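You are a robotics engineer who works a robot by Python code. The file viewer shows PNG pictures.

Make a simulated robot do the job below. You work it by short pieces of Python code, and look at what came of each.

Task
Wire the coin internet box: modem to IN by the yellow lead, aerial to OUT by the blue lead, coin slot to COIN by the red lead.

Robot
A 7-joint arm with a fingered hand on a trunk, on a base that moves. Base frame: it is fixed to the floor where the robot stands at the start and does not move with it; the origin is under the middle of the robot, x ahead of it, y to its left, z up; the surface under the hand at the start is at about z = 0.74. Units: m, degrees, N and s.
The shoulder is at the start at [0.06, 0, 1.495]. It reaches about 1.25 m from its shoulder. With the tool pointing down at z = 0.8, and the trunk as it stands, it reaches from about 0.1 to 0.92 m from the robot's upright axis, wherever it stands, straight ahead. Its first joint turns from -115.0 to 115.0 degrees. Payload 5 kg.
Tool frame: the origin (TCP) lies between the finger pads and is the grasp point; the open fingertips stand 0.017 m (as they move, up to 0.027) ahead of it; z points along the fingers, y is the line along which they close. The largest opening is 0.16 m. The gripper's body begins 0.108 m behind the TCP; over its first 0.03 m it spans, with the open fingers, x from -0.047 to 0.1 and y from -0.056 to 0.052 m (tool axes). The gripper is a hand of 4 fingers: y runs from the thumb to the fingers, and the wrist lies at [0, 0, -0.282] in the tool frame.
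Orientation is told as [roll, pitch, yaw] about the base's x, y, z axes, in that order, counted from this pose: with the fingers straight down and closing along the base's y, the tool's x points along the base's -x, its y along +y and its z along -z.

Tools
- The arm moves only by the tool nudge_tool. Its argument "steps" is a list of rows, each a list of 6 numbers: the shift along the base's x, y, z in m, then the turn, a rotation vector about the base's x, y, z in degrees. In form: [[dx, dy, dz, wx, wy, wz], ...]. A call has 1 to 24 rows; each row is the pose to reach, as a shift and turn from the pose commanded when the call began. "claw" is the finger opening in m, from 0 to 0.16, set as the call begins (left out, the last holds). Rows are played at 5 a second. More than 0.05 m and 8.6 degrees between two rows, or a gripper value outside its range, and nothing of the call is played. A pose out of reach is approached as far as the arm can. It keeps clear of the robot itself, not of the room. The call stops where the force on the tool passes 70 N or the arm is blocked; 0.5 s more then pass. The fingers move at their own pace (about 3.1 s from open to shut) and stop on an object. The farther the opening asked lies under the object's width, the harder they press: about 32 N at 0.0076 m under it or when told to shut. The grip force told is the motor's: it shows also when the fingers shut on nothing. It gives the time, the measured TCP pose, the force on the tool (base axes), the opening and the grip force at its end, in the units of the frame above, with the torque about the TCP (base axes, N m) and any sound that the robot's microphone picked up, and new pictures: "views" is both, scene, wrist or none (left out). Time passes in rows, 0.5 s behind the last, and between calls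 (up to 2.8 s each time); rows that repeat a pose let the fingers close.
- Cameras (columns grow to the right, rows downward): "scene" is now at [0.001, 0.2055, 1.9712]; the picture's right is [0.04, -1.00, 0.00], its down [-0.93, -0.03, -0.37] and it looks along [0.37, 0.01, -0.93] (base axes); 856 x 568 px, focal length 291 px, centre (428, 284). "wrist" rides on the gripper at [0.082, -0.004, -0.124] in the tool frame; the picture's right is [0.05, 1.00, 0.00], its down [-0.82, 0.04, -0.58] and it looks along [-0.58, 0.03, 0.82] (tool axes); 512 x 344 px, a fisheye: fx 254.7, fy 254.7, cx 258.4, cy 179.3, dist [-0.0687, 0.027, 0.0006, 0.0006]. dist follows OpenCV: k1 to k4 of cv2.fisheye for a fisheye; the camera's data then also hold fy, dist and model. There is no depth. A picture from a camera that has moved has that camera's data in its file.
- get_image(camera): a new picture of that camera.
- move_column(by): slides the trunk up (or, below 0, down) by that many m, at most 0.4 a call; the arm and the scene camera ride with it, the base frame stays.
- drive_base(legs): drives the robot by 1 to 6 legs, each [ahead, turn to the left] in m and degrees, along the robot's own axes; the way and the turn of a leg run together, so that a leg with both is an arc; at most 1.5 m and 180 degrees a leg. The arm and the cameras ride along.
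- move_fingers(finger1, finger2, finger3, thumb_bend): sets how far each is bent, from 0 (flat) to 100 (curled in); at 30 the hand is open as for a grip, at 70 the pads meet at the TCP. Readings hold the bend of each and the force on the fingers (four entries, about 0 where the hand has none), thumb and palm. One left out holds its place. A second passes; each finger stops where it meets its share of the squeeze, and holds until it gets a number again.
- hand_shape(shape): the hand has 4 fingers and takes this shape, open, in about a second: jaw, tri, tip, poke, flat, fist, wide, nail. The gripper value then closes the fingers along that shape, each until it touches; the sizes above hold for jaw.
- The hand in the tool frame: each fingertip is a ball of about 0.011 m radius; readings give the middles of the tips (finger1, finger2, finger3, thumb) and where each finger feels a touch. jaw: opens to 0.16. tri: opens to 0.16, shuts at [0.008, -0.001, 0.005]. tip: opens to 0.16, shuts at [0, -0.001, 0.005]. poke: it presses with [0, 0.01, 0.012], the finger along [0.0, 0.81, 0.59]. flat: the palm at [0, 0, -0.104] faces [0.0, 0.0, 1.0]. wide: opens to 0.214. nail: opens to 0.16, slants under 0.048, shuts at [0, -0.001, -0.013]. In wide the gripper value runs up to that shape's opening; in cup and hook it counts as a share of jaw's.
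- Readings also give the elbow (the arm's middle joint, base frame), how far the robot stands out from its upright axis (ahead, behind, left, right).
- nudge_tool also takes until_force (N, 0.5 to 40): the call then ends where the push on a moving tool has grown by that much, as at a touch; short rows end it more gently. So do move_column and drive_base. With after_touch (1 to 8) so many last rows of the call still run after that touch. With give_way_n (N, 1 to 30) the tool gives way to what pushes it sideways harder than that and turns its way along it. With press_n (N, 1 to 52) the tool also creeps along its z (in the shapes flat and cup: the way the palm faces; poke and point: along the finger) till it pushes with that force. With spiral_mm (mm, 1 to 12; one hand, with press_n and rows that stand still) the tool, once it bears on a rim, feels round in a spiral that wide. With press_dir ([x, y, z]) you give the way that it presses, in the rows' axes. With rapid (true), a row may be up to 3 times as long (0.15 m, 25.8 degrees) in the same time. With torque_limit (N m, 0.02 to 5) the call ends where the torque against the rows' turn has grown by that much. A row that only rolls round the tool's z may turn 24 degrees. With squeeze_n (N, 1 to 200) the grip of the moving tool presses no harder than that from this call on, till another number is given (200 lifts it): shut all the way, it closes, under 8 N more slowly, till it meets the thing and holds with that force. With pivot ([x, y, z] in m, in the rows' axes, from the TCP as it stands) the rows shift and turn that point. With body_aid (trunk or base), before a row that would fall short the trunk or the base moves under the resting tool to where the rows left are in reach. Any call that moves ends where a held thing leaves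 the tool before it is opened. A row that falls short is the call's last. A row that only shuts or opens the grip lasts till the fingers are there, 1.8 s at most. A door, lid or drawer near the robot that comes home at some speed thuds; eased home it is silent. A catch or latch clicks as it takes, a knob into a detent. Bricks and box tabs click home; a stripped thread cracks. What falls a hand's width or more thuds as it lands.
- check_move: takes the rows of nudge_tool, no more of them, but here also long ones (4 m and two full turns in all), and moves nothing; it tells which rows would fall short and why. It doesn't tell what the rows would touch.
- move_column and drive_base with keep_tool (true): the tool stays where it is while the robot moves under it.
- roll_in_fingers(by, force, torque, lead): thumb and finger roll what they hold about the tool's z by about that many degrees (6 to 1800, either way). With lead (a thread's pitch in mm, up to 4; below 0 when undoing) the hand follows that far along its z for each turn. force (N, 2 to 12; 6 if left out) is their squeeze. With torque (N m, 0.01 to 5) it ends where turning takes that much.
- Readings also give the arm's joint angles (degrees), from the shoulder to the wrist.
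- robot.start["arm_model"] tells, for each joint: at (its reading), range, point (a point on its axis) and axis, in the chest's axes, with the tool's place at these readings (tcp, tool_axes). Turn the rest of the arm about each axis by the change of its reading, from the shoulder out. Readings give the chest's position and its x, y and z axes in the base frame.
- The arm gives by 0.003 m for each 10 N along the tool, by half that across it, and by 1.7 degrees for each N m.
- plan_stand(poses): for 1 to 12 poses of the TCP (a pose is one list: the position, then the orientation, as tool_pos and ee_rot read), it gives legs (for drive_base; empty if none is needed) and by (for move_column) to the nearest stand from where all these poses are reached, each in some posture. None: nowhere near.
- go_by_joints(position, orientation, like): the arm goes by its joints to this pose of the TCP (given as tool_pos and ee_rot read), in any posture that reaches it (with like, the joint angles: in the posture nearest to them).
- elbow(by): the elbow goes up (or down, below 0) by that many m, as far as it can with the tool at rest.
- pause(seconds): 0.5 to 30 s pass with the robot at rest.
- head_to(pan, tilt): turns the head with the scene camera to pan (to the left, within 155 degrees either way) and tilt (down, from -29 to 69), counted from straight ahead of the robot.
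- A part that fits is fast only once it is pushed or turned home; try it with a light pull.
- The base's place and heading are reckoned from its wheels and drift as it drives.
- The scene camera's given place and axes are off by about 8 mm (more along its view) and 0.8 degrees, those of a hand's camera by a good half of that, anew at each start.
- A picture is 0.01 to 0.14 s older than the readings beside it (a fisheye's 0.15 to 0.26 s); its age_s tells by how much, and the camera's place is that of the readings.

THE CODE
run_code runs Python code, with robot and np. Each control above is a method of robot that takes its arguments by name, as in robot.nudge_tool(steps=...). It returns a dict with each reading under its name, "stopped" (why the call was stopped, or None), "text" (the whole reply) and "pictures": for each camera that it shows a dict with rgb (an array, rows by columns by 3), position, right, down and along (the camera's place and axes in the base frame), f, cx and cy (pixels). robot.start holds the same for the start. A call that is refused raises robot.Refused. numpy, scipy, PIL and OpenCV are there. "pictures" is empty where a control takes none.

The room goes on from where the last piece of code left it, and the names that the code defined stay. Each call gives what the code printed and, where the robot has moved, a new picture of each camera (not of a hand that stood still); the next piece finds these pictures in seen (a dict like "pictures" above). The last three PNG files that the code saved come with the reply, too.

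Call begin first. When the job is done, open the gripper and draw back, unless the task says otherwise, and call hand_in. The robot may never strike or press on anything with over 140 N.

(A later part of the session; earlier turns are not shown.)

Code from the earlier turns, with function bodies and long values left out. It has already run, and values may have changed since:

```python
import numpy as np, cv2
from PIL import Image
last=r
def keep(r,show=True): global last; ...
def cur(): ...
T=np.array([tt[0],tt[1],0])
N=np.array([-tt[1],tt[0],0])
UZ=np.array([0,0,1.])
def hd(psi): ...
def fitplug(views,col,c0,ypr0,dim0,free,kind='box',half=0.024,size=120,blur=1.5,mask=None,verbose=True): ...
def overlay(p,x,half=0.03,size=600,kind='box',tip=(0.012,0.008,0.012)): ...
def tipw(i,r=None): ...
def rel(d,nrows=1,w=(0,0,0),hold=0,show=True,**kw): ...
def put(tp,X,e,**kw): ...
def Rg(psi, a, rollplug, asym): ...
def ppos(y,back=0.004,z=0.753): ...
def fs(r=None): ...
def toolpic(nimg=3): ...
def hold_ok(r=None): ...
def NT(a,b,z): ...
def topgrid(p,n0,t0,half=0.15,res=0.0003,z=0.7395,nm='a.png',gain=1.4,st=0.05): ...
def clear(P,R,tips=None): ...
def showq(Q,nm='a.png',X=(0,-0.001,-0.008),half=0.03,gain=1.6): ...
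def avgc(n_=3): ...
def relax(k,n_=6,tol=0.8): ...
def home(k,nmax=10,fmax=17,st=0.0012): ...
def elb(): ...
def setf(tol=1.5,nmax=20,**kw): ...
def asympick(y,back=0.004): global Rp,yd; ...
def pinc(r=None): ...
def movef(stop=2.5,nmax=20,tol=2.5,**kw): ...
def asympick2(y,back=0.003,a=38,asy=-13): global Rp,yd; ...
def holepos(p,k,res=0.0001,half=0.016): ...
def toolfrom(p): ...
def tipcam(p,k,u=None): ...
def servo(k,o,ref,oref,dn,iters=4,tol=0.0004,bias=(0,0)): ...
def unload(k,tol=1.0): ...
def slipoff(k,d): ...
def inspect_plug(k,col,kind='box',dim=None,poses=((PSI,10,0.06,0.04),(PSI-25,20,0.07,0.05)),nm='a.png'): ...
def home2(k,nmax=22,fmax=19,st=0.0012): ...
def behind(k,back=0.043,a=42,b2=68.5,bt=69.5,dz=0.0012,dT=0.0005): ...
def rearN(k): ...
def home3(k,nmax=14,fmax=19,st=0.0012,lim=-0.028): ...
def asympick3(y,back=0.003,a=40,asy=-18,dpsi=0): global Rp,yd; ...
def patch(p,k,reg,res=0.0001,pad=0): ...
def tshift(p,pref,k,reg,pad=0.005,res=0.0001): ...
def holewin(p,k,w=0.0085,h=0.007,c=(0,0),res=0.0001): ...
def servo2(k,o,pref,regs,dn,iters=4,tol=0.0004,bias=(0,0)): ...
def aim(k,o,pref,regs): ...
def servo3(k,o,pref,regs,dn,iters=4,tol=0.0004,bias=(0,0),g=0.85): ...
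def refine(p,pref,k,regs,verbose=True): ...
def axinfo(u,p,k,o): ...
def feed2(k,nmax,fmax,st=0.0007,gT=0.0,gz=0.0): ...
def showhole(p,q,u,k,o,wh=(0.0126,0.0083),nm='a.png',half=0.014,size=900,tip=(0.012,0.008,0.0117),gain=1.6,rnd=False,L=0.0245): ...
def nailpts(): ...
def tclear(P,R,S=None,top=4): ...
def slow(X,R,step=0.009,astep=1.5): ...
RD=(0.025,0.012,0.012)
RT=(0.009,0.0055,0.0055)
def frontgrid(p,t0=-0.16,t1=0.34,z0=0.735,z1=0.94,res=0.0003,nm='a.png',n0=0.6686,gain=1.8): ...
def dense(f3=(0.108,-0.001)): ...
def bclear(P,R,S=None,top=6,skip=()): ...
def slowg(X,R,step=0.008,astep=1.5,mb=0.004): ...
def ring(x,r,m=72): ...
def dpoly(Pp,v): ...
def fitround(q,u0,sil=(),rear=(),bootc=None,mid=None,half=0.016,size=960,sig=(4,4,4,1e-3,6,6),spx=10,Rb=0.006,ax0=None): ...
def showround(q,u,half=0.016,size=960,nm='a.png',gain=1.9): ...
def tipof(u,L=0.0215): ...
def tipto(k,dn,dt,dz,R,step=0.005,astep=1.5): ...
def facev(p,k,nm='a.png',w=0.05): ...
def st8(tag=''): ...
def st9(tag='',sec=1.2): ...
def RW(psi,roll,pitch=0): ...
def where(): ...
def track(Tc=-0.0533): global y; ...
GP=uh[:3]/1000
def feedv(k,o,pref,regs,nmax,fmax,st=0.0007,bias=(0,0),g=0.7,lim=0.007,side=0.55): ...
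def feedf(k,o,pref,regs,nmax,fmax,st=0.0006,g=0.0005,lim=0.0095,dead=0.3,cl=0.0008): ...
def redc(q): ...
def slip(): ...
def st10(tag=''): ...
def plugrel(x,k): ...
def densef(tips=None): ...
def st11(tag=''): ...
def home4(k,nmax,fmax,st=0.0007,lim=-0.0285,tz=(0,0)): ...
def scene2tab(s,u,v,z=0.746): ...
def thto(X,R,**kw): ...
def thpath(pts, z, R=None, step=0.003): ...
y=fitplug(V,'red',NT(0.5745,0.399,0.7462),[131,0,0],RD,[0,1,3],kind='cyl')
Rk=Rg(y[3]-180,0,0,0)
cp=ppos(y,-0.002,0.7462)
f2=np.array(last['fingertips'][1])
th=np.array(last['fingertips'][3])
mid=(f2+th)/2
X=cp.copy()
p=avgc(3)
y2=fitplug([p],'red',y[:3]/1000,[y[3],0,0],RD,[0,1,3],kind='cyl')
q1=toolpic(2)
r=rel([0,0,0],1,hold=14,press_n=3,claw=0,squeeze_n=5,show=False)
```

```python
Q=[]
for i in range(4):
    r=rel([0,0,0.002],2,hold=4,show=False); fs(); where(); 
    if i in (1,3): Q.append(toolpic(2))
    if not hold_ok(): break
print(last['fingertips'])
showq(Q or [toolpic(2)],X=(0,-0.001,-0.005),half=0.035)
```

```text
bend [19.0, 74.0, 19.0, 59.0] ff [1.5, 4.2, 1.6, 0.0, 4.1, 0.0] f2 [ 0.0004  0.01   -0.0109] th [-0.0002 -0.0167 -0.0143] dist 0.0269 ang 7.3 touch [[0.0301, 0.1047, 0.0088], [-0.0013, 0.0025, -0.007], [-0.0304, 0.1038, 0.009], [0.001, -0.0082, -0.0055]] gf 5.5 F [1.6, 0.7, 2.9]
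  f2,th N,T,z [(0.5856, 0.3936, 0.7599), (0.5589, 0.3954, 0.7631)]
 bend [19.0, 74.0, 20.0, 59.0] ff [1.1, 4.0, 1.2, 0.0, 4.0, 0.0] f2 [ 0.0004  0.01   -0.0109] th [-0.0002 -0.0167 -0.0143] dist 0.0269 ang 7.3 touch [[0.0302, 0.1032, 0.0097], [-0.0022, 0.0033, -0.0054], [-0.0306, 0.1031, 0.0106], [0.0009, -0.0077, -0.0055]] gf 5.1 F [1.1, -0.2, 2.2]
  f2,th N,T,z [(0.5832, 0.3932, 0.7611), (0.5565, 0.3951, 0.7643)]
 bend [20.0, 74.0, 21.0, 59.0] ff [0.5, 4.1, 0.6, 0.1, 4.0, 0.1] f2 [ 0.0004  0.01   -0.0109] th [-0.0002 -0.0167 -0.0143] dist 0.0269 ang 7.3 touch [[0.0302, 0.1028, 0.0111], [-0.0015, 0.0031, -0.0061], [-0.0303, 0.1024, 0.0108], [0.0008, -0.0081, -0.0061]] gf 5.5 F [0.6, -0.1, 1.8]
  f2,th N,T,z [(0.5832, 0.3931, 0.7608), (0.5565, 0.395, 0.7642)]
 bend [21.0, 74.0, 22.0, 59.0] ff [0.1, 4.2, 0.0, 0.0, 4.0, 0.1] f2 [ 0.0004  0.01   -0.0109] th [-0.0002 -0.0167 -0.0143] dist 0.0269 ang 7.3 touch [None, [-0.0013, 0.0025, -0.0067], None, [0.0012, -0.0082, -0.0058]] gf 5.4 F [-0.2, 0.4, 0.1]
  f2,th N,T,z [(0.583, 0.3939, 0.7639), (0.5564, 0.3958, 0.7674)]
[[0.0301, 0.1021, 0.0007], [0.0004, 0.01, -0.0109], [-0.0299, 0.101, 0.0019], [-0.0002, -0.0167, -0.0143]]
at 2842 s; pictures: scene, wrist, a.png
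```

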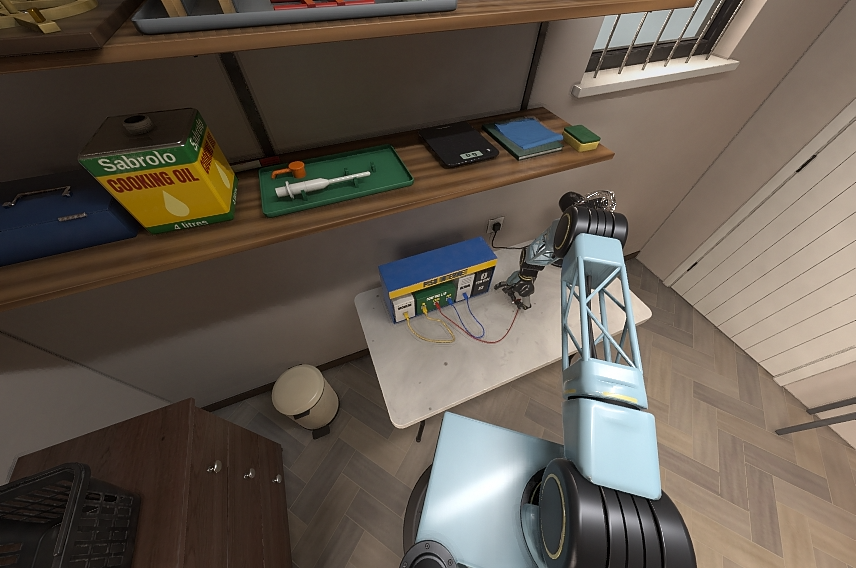

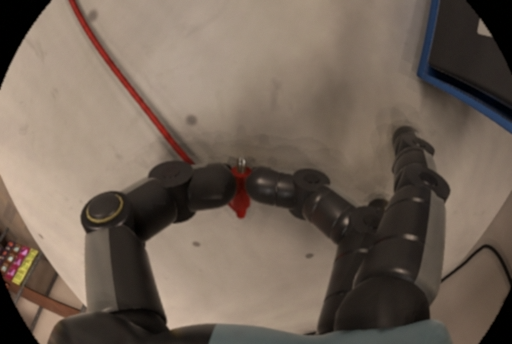

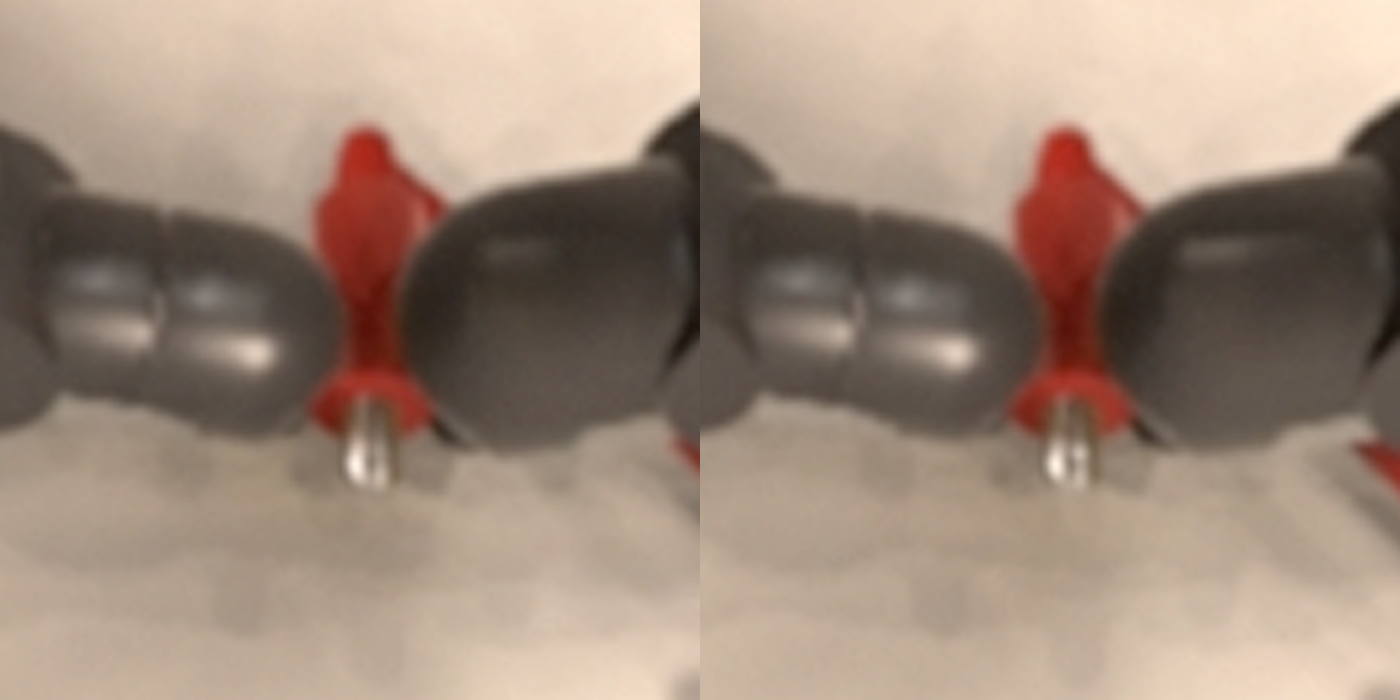

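```python
GPe=GP.copy()
GP=np.array([0.0,-0.0037,-0.001])
def gpos():
    P_,R_=cur(); X=P_+R_@GP; print('  pinch N,T,z',round(X@N,4),round(X@T,4),round(X[2],4)); return X
def scrop(nm='s.png',box=(380,280,580,440),f=5):
    sp=robot.get_image(camera='scene')['pictures']['scene']
    Image.fromarray(cv2.resize(sp['rgb'][box[1]:box[3],box[0]:box[2]],None,fx=f,fy=f,interpolation=cv2.INTER_CUBIC)).save(nm); return sp
X=gpos()
slowg(NT(0.56,0.395,0.775),Rg(-49.6,0,0,0),step=0.003)
slowg(NT(0.52,0.395,0.805),Rg(-49.6,-15,0,0),step=0.005)
slowg(NT(0.45,0.39,0.825),Rg(-49.6,-28,0,0),step=0.006); gpos()
scrop(); showq([toolpic(2)],X=(0,-0.001,-0.005),half=0.035)
```

```text
pinch N,T,z 0.5693 0.395 0.754
 bend [21.0, 74.0, 22.0, 59.0] ff [0.0, 4.1, 0.0, 0.0, 4.0, 0.0] f2 [ 0.0004  0.01   -0.0109] th [-0.0002 -0.0167 -0.0143] dist 0.0269 ang 7.3 touch [None, [-0.0005, 0.0031, -0.0057], None, [0.0013, -0.0078, -0.0059]] gf 5.1 F [0.0, 1.2, 0.3]
elbow N,T,z 0.332 0.241 1.427 joints [-1.4, 75.5, 2.0, 73.5, -3.9, 31.2, -35.3]
 bend [21.0, 74.0, 22.0, 59.0] ff [0.1, 4.1, 0.0, 0.1, 4.0, 0.0] f2 [ 0.0004  0.01   -0.0109] th [-0.0002 -0.0167 -0.0143] dist 0.0269 ang 7.3 touch [None, [-0.0005, 0.0033, -0.006], None, [0.0008, -0.0078, -0.0065]] gf 4.7 F [0.4, -0.4, 0.3]
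elbow N,T,z 0.272 0.314 1.433 joints [10.3, 74.8, 11.3, 72.3, -0.7, 44.0, -45.6]
 bend [23.0, 74.0, 23.0, 59.0] ff [0.1, 4.9, 0.0, 0.0, 4.6, 0.1] f2 [ 0.0004  0.01   -0.0109] th [-0.0002 -0.0167 -0.0143] dist 0.0269 ang 7.3 touch [None, [-0.001, 0.0031, -0.0058], None, [0.0009, -0.0083, -0.0065]] gf 5.1 F [0.2, 0.3, 0.1]
elbow N,T,z 0.213 0.357 1.43 joints [19.4, 75.5, 15.9, 73.6, 1.3, 54.4, -53.7]
  pinch N,T,z 0.4499 0.3899 0.822
at 2850 s; pictures: scene, wrist, s.png, a.png
```

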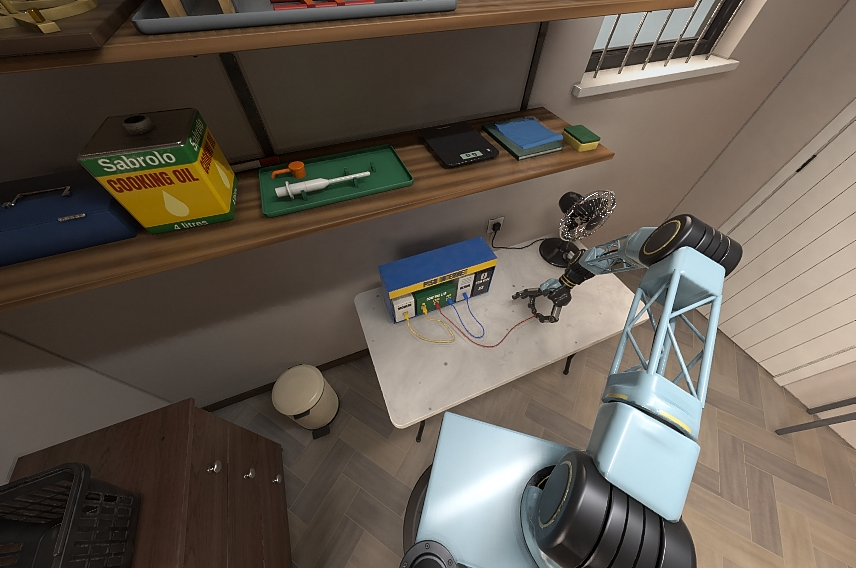

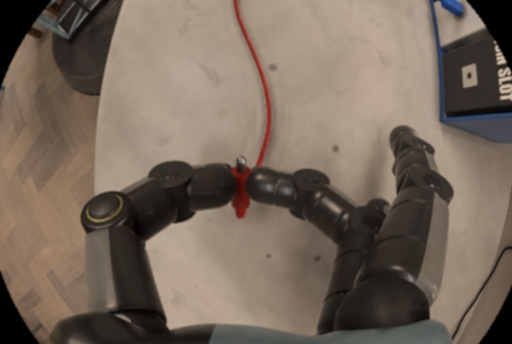

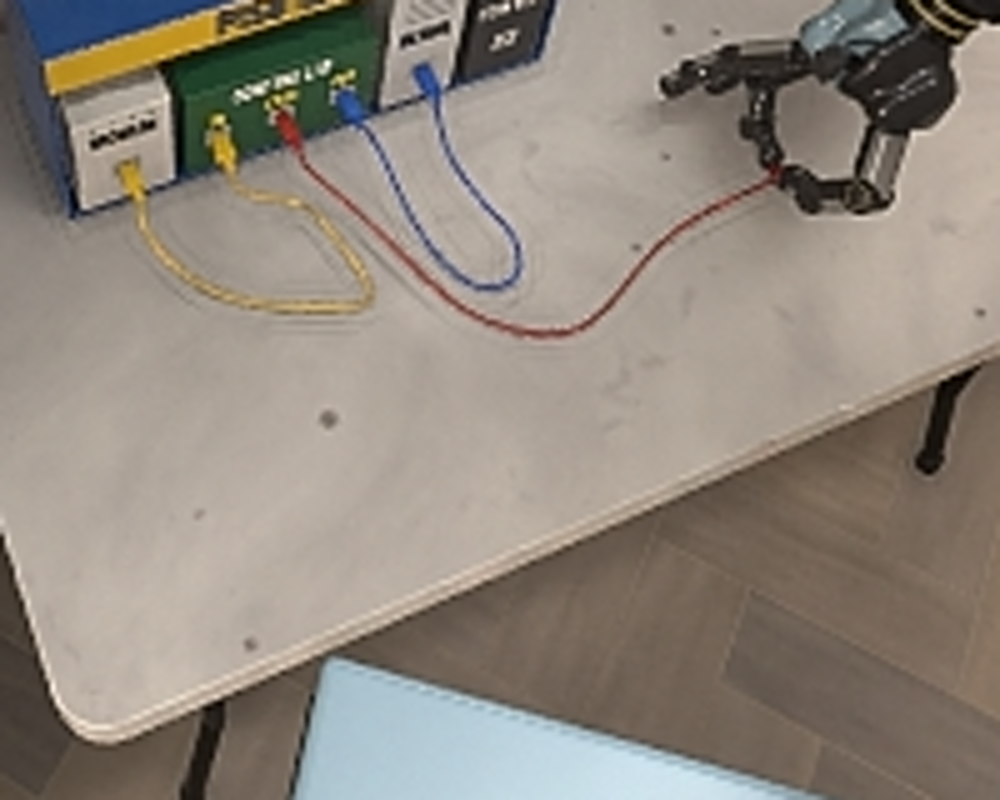

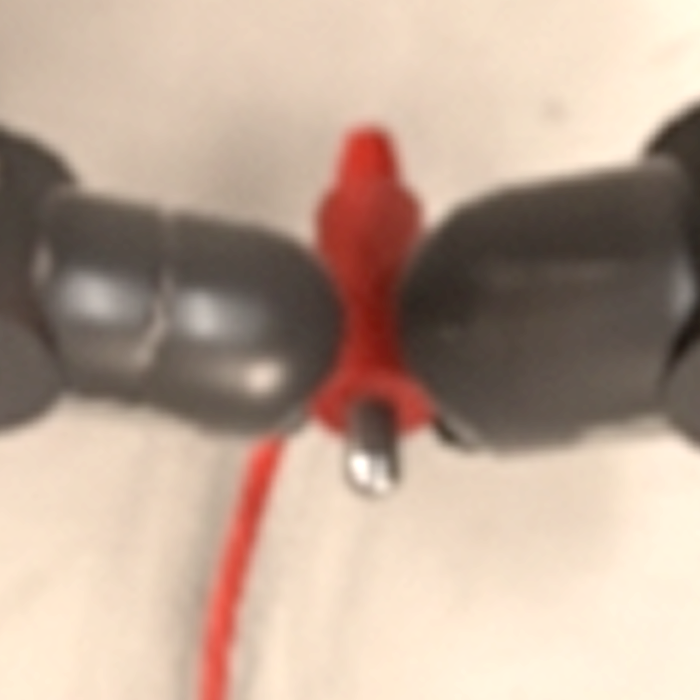

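```python
slowg(NT(0.35,0.37,0.85),Rg(-49.6,-28,0,0),step=0.008); gpos()
slowg(NT(0.305,0.30,0.875),Rg(-49.6,-20,0,0),step=0.008); gpos(); scrop('s1.png')
slowg(NT(0.30,0.18,0.885),Rg(-48,-10,0,0),step=0.008); gpos(); scrop('s2.png')
```

```text
bend [23.0, 74.0, 23.0, 59.0] ff [0.0, 5.0, 0.0, 0.1, 4.8, 0.0] f2 [ 0.0004  0.01   -0.0109] th [-0.0002 -0.0167 -0.0143] dist 0.0269 ang 7.3 touch [None, [-0.0009, 0.0028, -0.0047], None, [0.0011, -0.0082, -0.0055]] gf 5.0 F [-0.2, -0.4, 0.1]
elbow N,T,z 0.157 0.373 1.496 joints [26.0, 67.5, 15.6, 90.8, 0.3, 46.5, -57.7]
  pinch N,T,z 0.3479 0.3702 0.8517
 bend [23.0, 74.0, 23.0, 59.0] ff [0.0, 5.0, 0.0, 0.1, 4.9, 0.0] f2 [ 0.0004  0.01   -0.0109] th [-0.0002 -0.0167 -0.0143] dist 0.0269 ang 7.3 touch [None, [-0.0004, 0.0023, -0.0055], None, [0.001, -0.0086, -0.0049]] gf 4.9 F [-0.8, 0.2, -0.4]
elbow N,T,z 0.16 0.336 1.571 joints [23.5, 58.2, 13.9, 110.4, -0.7, 28.9, -54.1]
  pinch N,T,z 0.307 0.2999 0.8744
 bend [23.0, 74.0, 23.0, 59.0] ff [0.1, 5.0, 0.1, 0.1, 4.9, 0.0] f2 [ 0.0004  0.01   -0.0109] th [-0.0002 -0.0167 -0.0143] dist 0.0269 ang 7.3 touch [None, [-0.001, 0.003, -0.0049], None, [0.0005, -0.008, -0.0064]] gf 5.6 F [0.1, -0.6, -0.2]
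elbow N,T,z 0.236 0.246 1.621 joints [7.6, 51.6, 9.1, 128.7, 0.7, 6.5, -44.5]
  pinch N,T,z 0.2991 0.1803 0.8852
at 2859 s; pictures: scene, wrist, s1.png, s2.png
```

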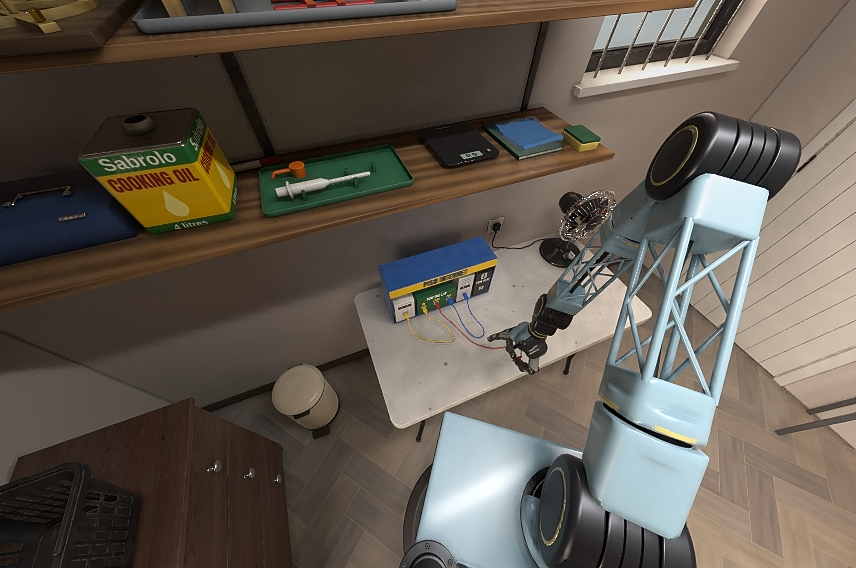

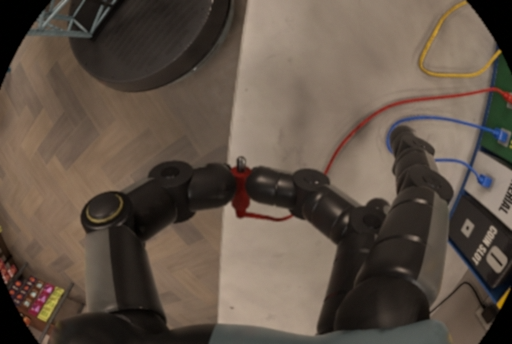

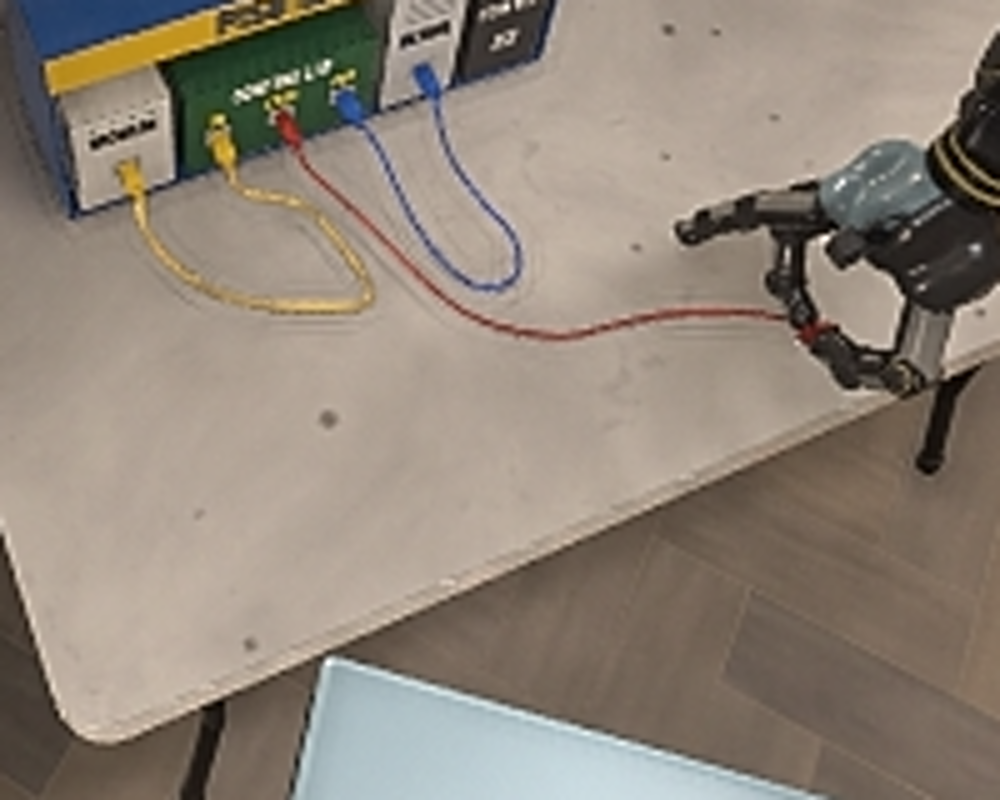

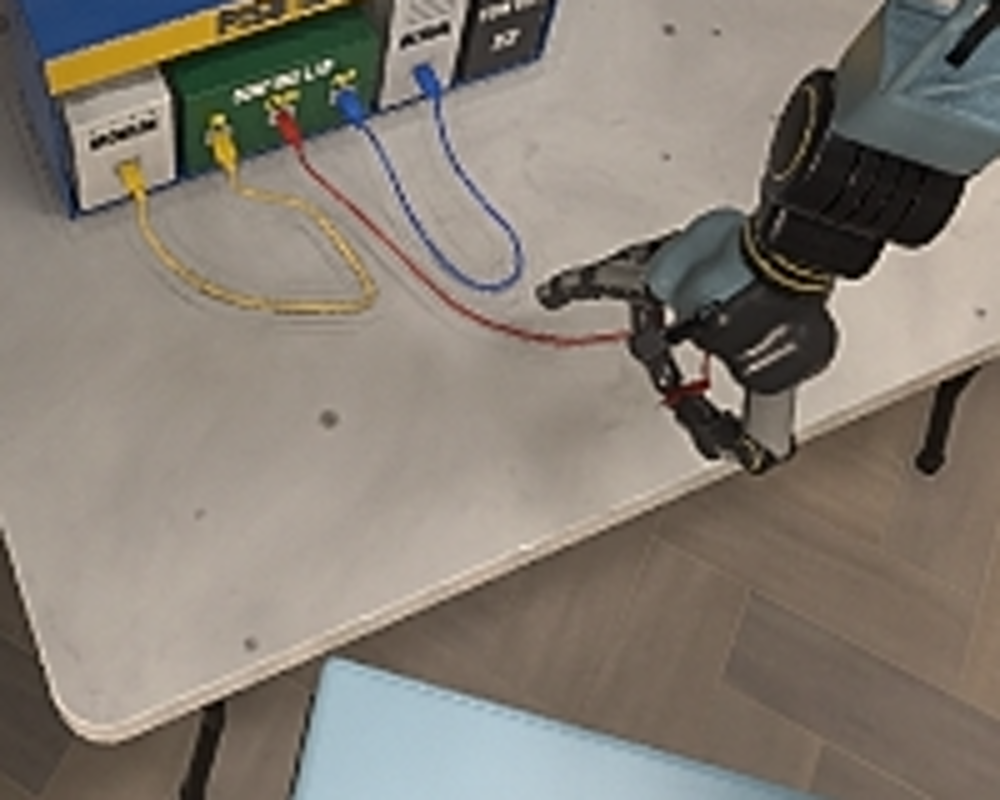

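```python
slowg(NT(0.305,0.08,0.85),Rg(-46,0,0,0),step=0.006); gpos(); scrop('s1.png',box=(380,290,580,450))
slowg(NT(0.315,-0.02,0.785),Rg(-45,0,3,0),step=0.006); gpos(); scrop('s2.png',box=(380,290,580,450))
```

```text
bend [23.0, 74.0, 23.0, 59.0] ff [0.0, 4.9, 0.0, 0.0, 4.9, 0.0] f2 [ 0.0004  0.01   -0.0109] th [-0.0002 -0.0167 -0.0143] dist 0.0269 ang 7.3 touch [None, [-0.0007, 0.003, -0.0055], None, [-0.0008, -0.008, -0.006]] gf 5.3 F [0.1, 0.5, 0.5]
elbow N,T,z 0.342 0.11 1.591 joints [-16.3, 55.3, 2.3, 135.1, 9.7, -10.6, -36.0]
  pinch N,T,z 0.3068 0.0813 0.8499
 bend [23.0, 74.0, 23.0, 59.0] ff [0.0, 4.7, 0.0, 0.0, 5.1, 0.1] f2 [ 0.0004  0.01   -0.0109] th [-0.0002 -0.0167 -0.0143] dist 0.0269 ang 7.3 touch [None, [-0.001, 0.0029, -0.005], None, [0.0003, -0.0084, -0.0059]] gf 4.7 F [-0.7, 0.6, -0.6]
elbow N,T,z 0.397 0.055 1.512 joints [-24.4, 65.3, 8.0, 133.3, 17.2, -22.0, -33.6]
  pinch N,T,z 0.3131 -0.0216 0.7849
at 2868 s; pictures: scene, wrist, s1.png, s2.png
```

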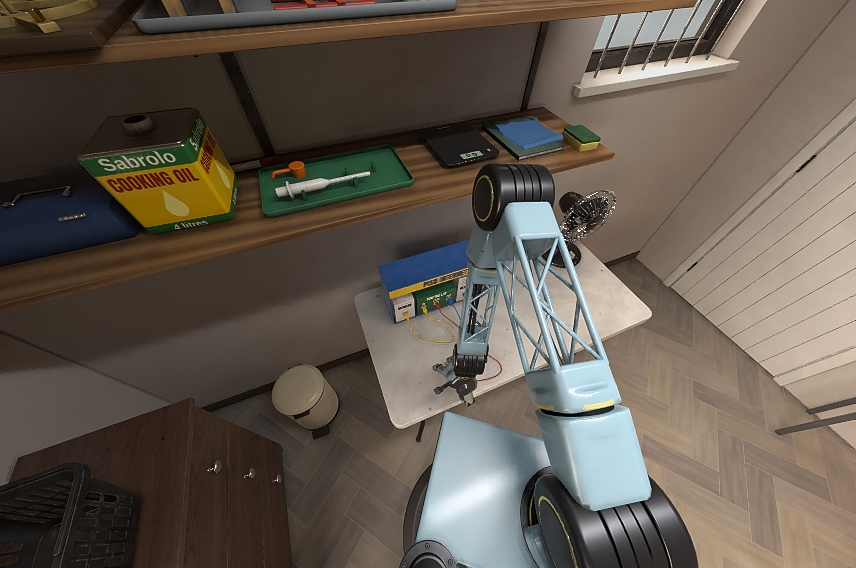

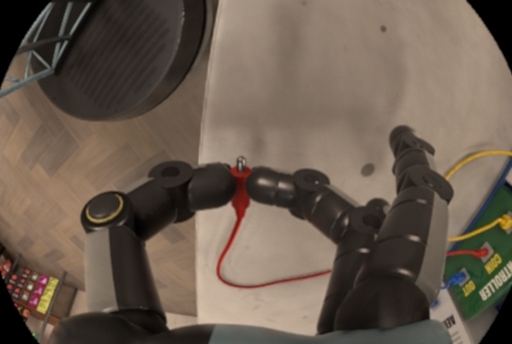

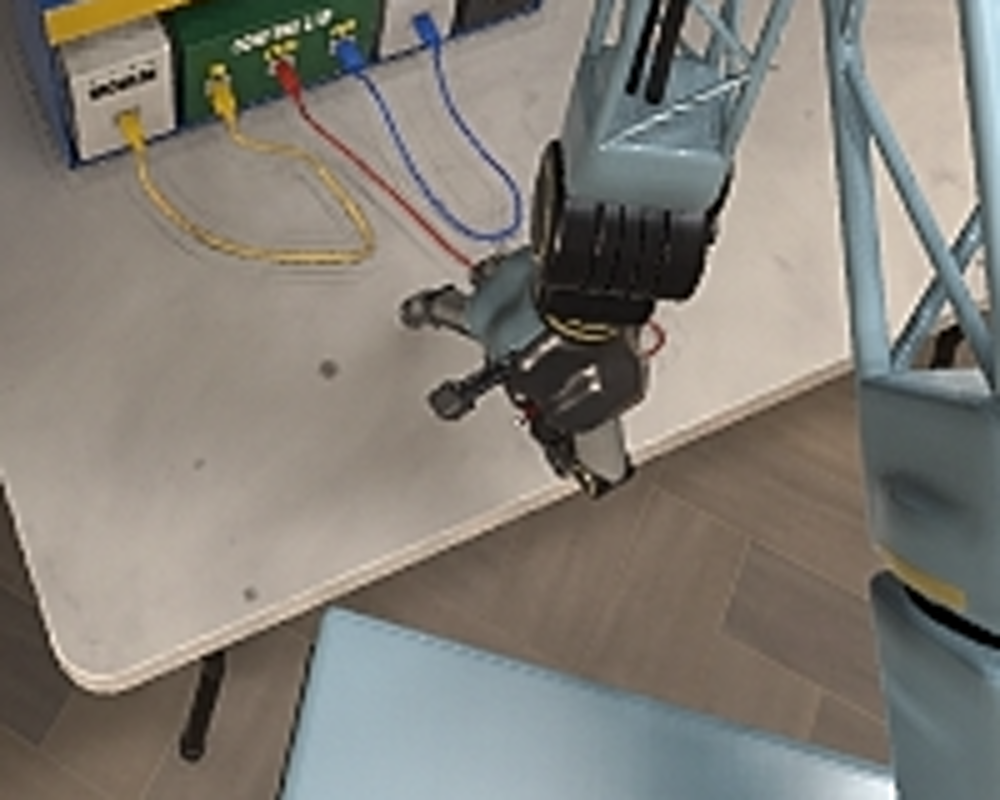

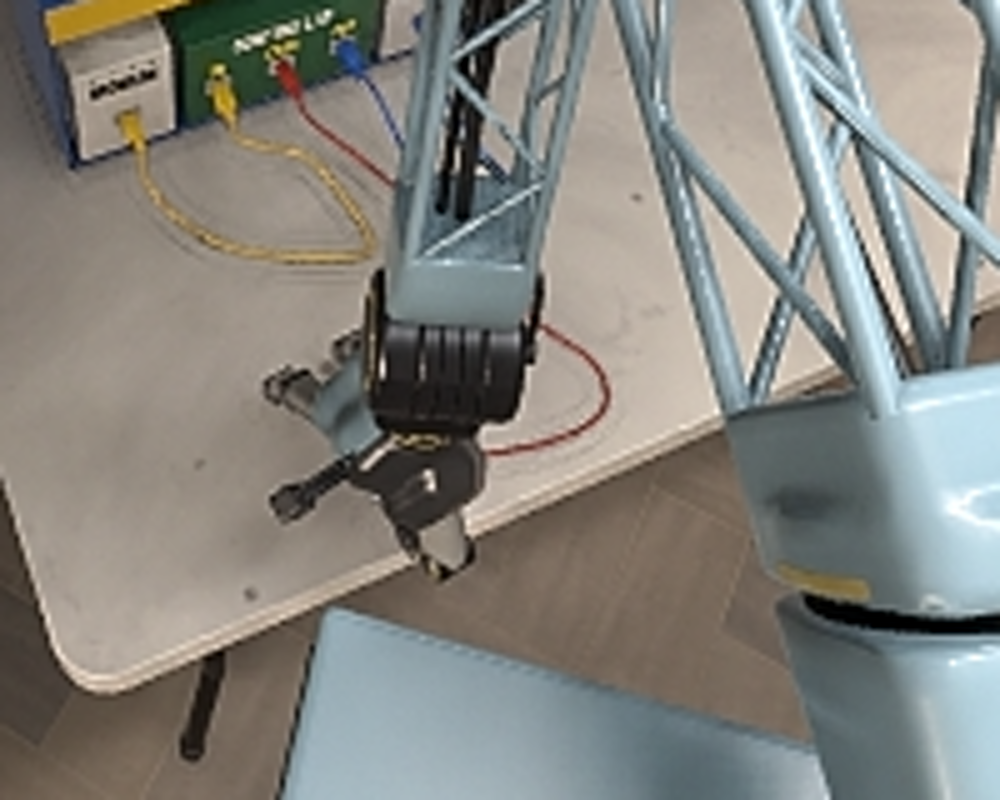

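```python
Rd=Rg(-45,0,4.5,0)
slowg(NT(0.312,-0.06,0.765),Rd,step=0.005); gpos()
slowg(NT(0.299,-0.065,0.753),Rd,step=0.002); gpos()
r=rel([0,0,-0.009],18,until_force=1.2,show=False); print(r['stopped']); gpos(); fs(); where()
q1=toolpic(2)
p=avgc(2); topgrid(p,0.32,0.0,half=0.12,res=0.0003,nm='b.png',st=0.04,z=0.742)
showq([q1],X=(0,-0.001,-0.005),half=0.035)
```

```text
bend [23.0, 74.0, 23.0, 59.0] ff [0.0, 4.8, 0.0, 0.0, 5.1, 0.0] f2 [ 0.0004  0.01   -0.0109] th [-0.0002 -0.0167 -0.0143] dist 0.0269 ang 7.3 touch [None, [-0.0015, 0.0035, -0.0043], None, [-0.0001, -0.0081, -0.006]] gf 4.5 F [-0.1, 0.0, -0.3]
elbow N,T,z 0.413 0.03 1.483 joints [-27.3, 68.7, 10.3, 132.7, 18.7, -26.8, -31.5]
  pinch N,T,z 0.3126 -0.061 0.7662
 bend [23.0, 74.0, 23.0, 59.0] ff [0.0, 4.7, 0.0, 0.0, 5.0, 0.1] f2 [ 0.0004  0.01   -0.0109] th [-0.0002 -0.0167 -0.0143] dist 0.0269 ang 7.3 touch [None, [-0.0012, 0.0032, -0.0048], None, [0.0001, -0.0075, -0.0059]] gf 4.9 F [0.5, -0.6, -0.8]
elbow N,T,z 0.415 0.034 1.465 joints [-27.0, 71.0, 10.6, 133.0, 17.9, -29.3, -31.0]
  pinch N,T,z 0.2995 -0.0638 0.7527
stopped in row 18: the force on the tool changed by as much as was asked; the commanded pose now lies on the row's line, as far along as the tool got
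  pinch N,T,z 0.2995 -0.0645 0.7443
 bend [23.0, 74.0, 23.0, 59.0] ff [0.3, 4.7, 0.7, 0.0, 5.0, 0.1] f2 [ 0.0004  0.01   -0.0109] th [-0.0002 -0.0167 -0.0143] dist 0.0269 ang 7.3 touch [None, [-0.0015, 0.0025, -0.0049], [-0.0307, 0.099, 0.013], [0.0, -0.0077, -0.0058]] gf 5.3 F [-0.4, 0.6, 0.8]
  f2,th N,T,z [(0.3121, -0.0665, 0.7553), (0.2855, -0.0625, 0.7565)]
at 2877 s; pictures: scene, wrist, b.png, a.png
```

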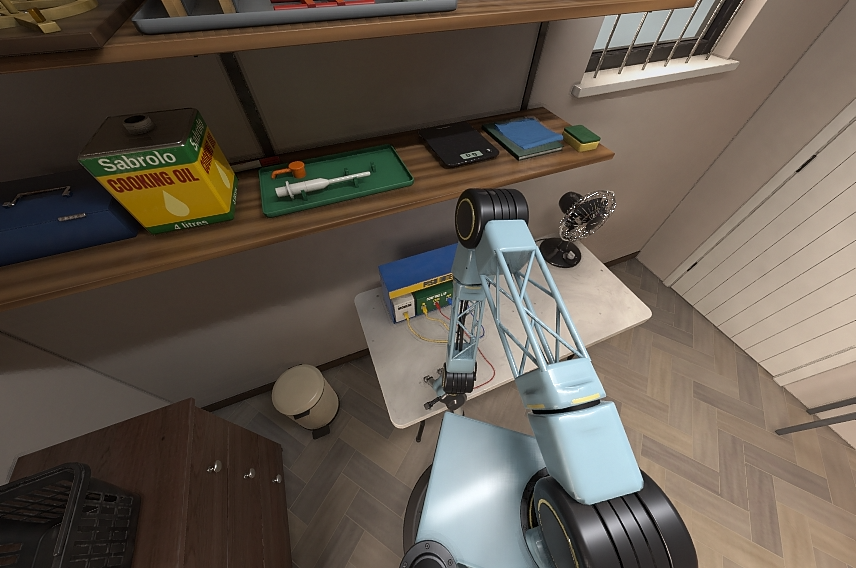

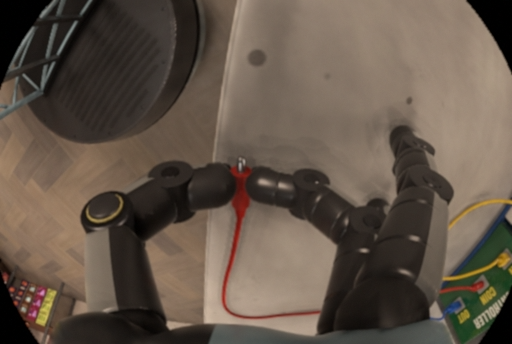

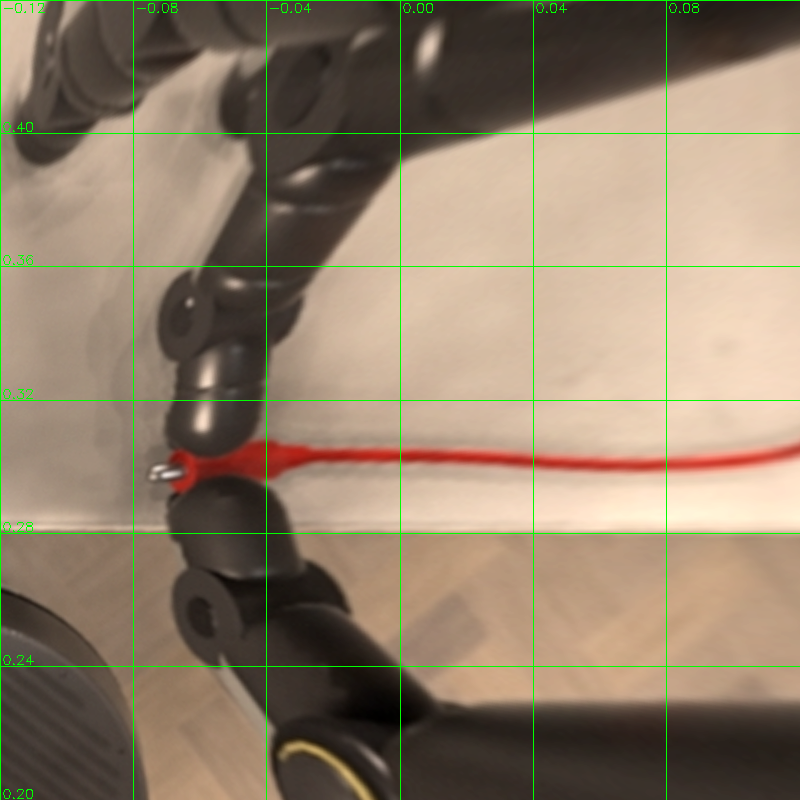

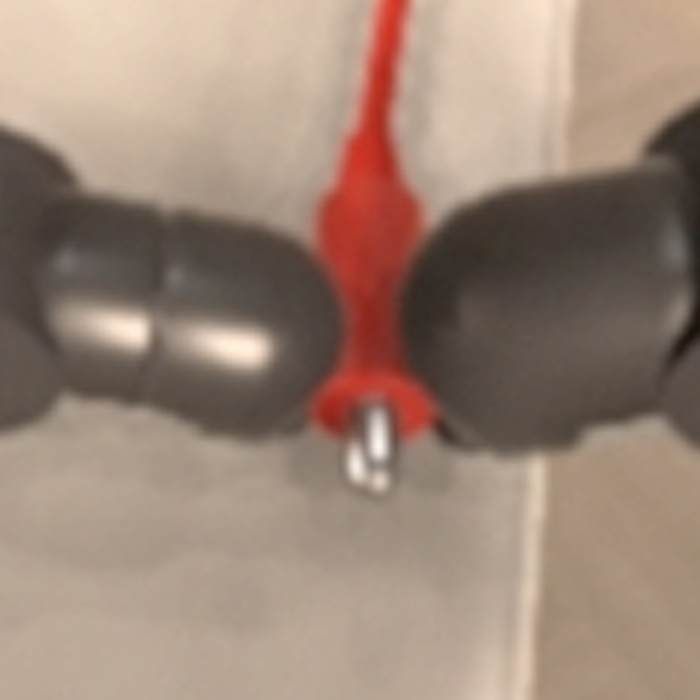

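```python
Q=[]
for cl in (0.010,0.020):
    rel([0,0,0],1,hold=8,claw=cl,show=False); keep(robot.pause(seconds=1),False); fs(); where(); Q.append(toolpic(2))
keep(robot.pause(seconds=2),False); Q.append(toolpic(2))
showq(Q,X=(0,-0.001,-0.005),half=0.035)
```

```text
bend [23.0, 73.0, 23.0, 58.0] ff [0.3, 0.0, 0.5, 0.0, 0.1, 0.1] f2 [ 0.0004  0.013  -0.0115] th [ 0.0006 -0.0171 -0.0134] dist 0.0302 ang 3.6 touch [None, None, [-0.0301, 0.0988, 0.0113], None] gf 0.1 F [-0.5, -0.5, 1.1]
  f2,th N,T,z [(0.3151, -0.0668, 0.7562), (0.2851, -0.0632, 0.7557)]
 bend [2.0, 70.0, 2.0, 56.0] ff [0.0, 0.0, 0.0, 0.0, 0.0, 0.0] f2 [ 0.      0.0196 -0.0108] th [-0.0007 -0.0228 -0.0142] dist 0.0425 ang 4.6 touch None gf 0.1 F [-0.3, 0.4, -1.0]
  f2,th N,T,z [(0.3218, -0.0673, 0.7557), (0.2797, -0.0611, 0.7558)]
at 2886 s; pictures: scene, wrist, a.png
```

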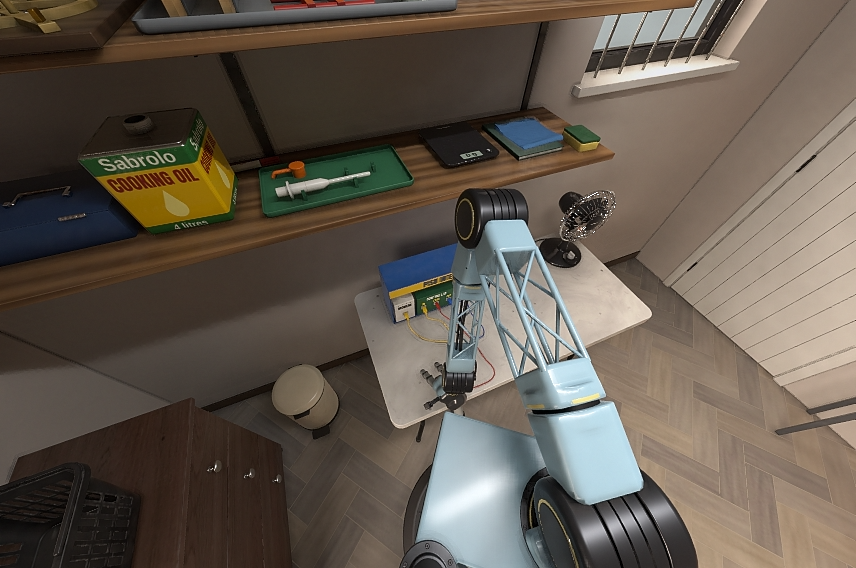

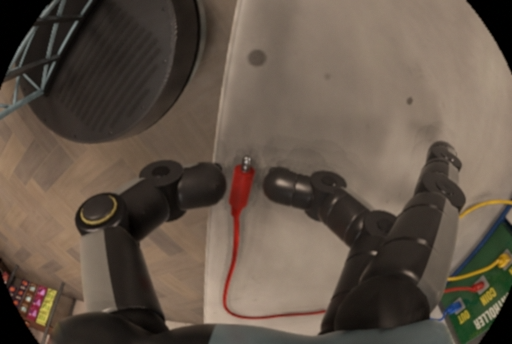

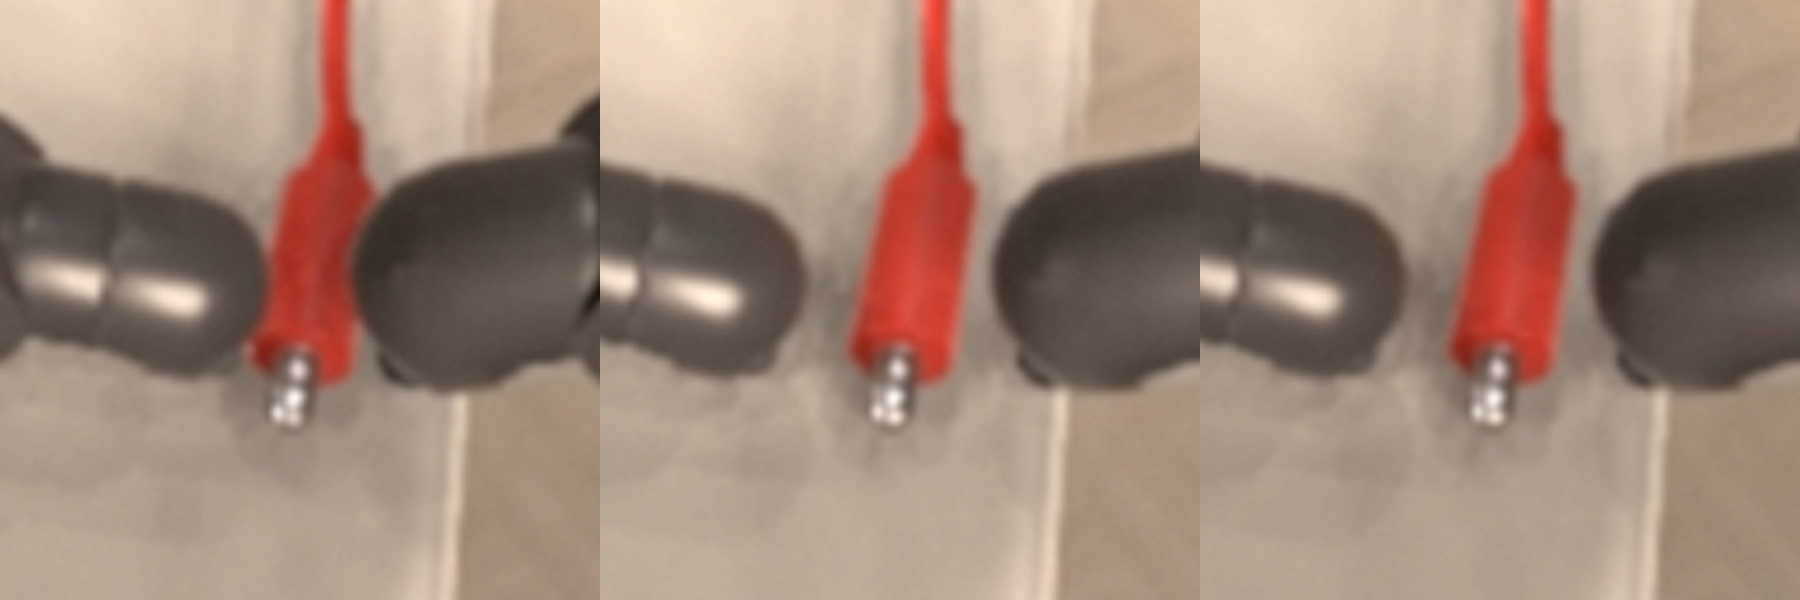

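```python
def meas1(c0,psi):
    keep(robot.pause(seconds=0.6),False); p=avgc(2); yy=fitplug([p],'red',c0,[psi,0,0],RD,[0,1,3],kind='cyl',verbose=False)
    print('  plug N,T,heading',round(yy[:3]@N,1),round(yy[:3]@T,1),round(yy[3],1)); return yy,p
rel([0,0,0.025],5,show=False)
y,p1=meas1(NT(0.300,-0.060,0.7462),128)
topgrid(p1,0.30,-0.05,half=0.05,res=0.00012,nm='b.png',st=0.01,z=0.7395)
Image.fromarray(overlay(p1,y,size=600,kind='cyl',tip=RT)).save('a.png')
```

```text
plug N,T,heading 299.0 -58.2 126.3
at 2888 s; pictures: scene, wrist, b.png, a.png
```

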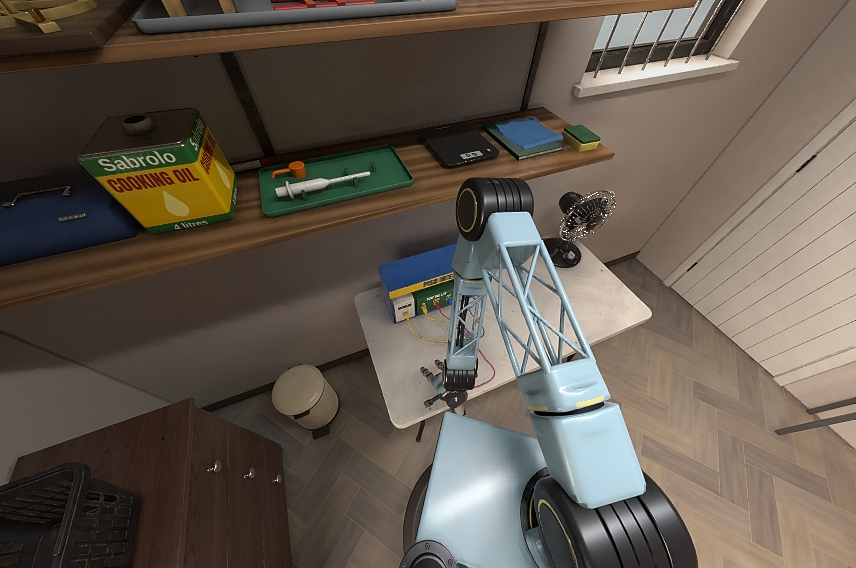

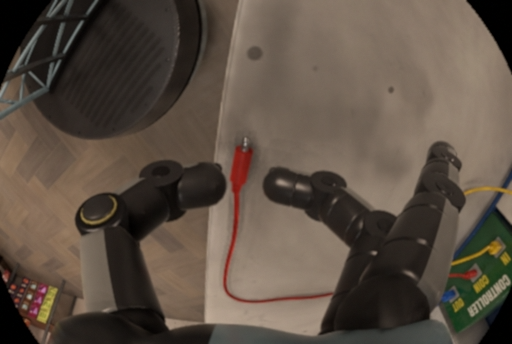

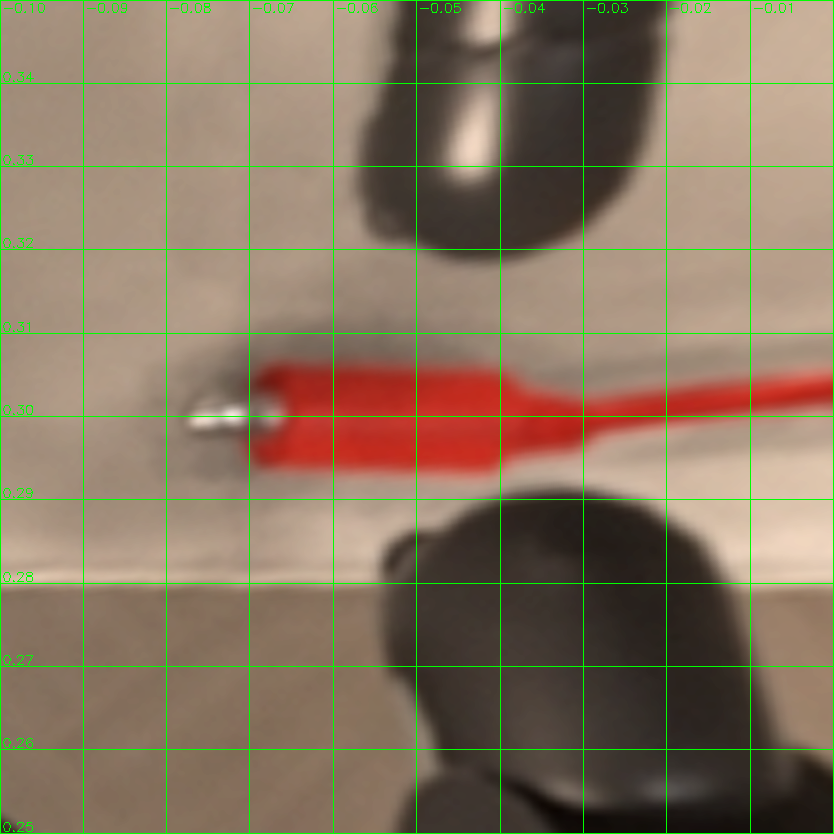

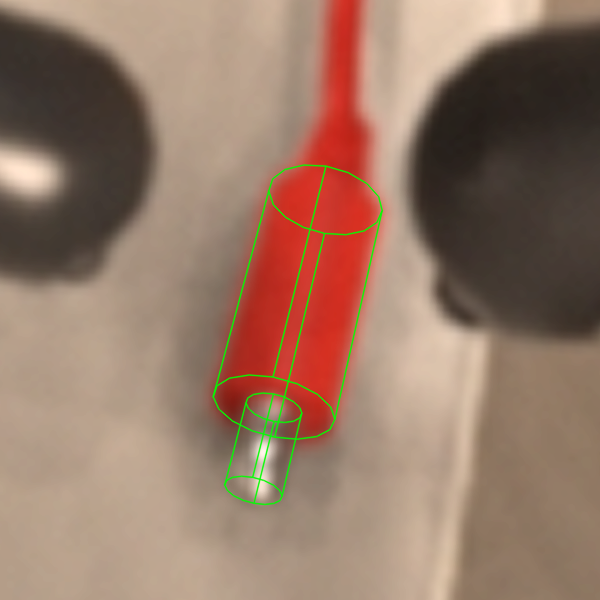

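```python
Rd=Rg(-53,0,2,0)
rel([0,0,0],1,hold=5,claw=0.016,show=False); fs()
f2=np.array(last['fingertips'][1]); th=np.array(last['fingertips'][3]); mid=(f2+th)/2
X=ppos(y,0.002,0.775); put(mid,X,Rd,show=False,step=0.005,mt=-0.02); where()
X[2]=0.7565; put(mid,X,Rd,show=False,step=0.002,mt=-0.02); keep(robot.pause(seconds=0.6),False); where(); fs()
Q=[toolpic(2)]
def meas2(psi,Tc):
    keep(robot.pause(seconds=0.6),False); p=avgc(2); c0=(tipw(1)+tipw(3))/2; c0[2]=0.7462
    yy=fitplug([p],'red',c0,[psi,0,0],RD,[0,1,3],kind='cyl',verbose=False)
    print('  plug N,T,heading',round(yy[:3]@N,1),round(yy[:3]@T,1),round(yy[3],1)); return yy,p
yy,p=meas2(126,0)
for i in range(3):
    rel(-N*0.0025,3,hold=2,show=False); yy,p=meas2(yy[3],0); where(); print(last['finger forces'])
Q.append(toolpic(2)); showq(Q,X=(0,-0.001,-0.005),half=0.035)
```

```text
bend [1.0, 71.0, 3.0, 57.0] ff [0.0, 0.0, 0.1, 0.0, 0.0, 0.0] f2 [ 0.0011  0.018  -0.0113] th [ 0.0004 -0.0207 -0.0133] dist 0.0388 ang 3.0 touch None gf 0.1 F [-0.2, -0.4, 0.1]
  f2,th N,T,z [(0.3175, -0.0554, 0.7726), (0.2788, -0.0551, 0.7731)]
  f2,th N,T,z [(0.3201, -0.0577, 0.7587), (0.2813, -0.0572, 0.7594)]
 bend [1.0, 71.0, 3.0, 57.0] ff [0.0, 0.0, 0.0, 0.0, 0.0, 0.0] f2 [ 0.0011  0.018  -0.0113] th [ 0.0004 -0.0207 -0.0133] dist 0.0388 ang 3.0 touch None gf 0.1 F [0.6, -0.6, 0.1]
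  plug N,T,heading 299.5 -56.9 126.3
  plug N,T,heading 299.8 -56.3 126.2
  f2,th N,T,z [(0.3166, -0.0573, 0.7575), (0.2778, -0.0569, 0.7582)]
[0.1, 0.0, 0.0, 0.0, 0.0, 0.0]
  plug N,T,heading 299.0 -57.9 125.6
  f2,th N,T,z [(0.3145, -0.0569, 0.7583), (0.2757, -0.0565, 0.759)]
[0.1, 0.0, 0.1, 0.0, 0.1, 0.0]
  plug N,T,heading 297.6 -56.9 125.4
  f2,th N,T,z [(0.3131, -0.0562, 0.7572), (0.2743, -0.0558, 0.7579)]
[0.0, 0.0, 0.0, 0.0, 0.1, 0.1]
at 2899 s; pictures: scene, wrist, a.png
```

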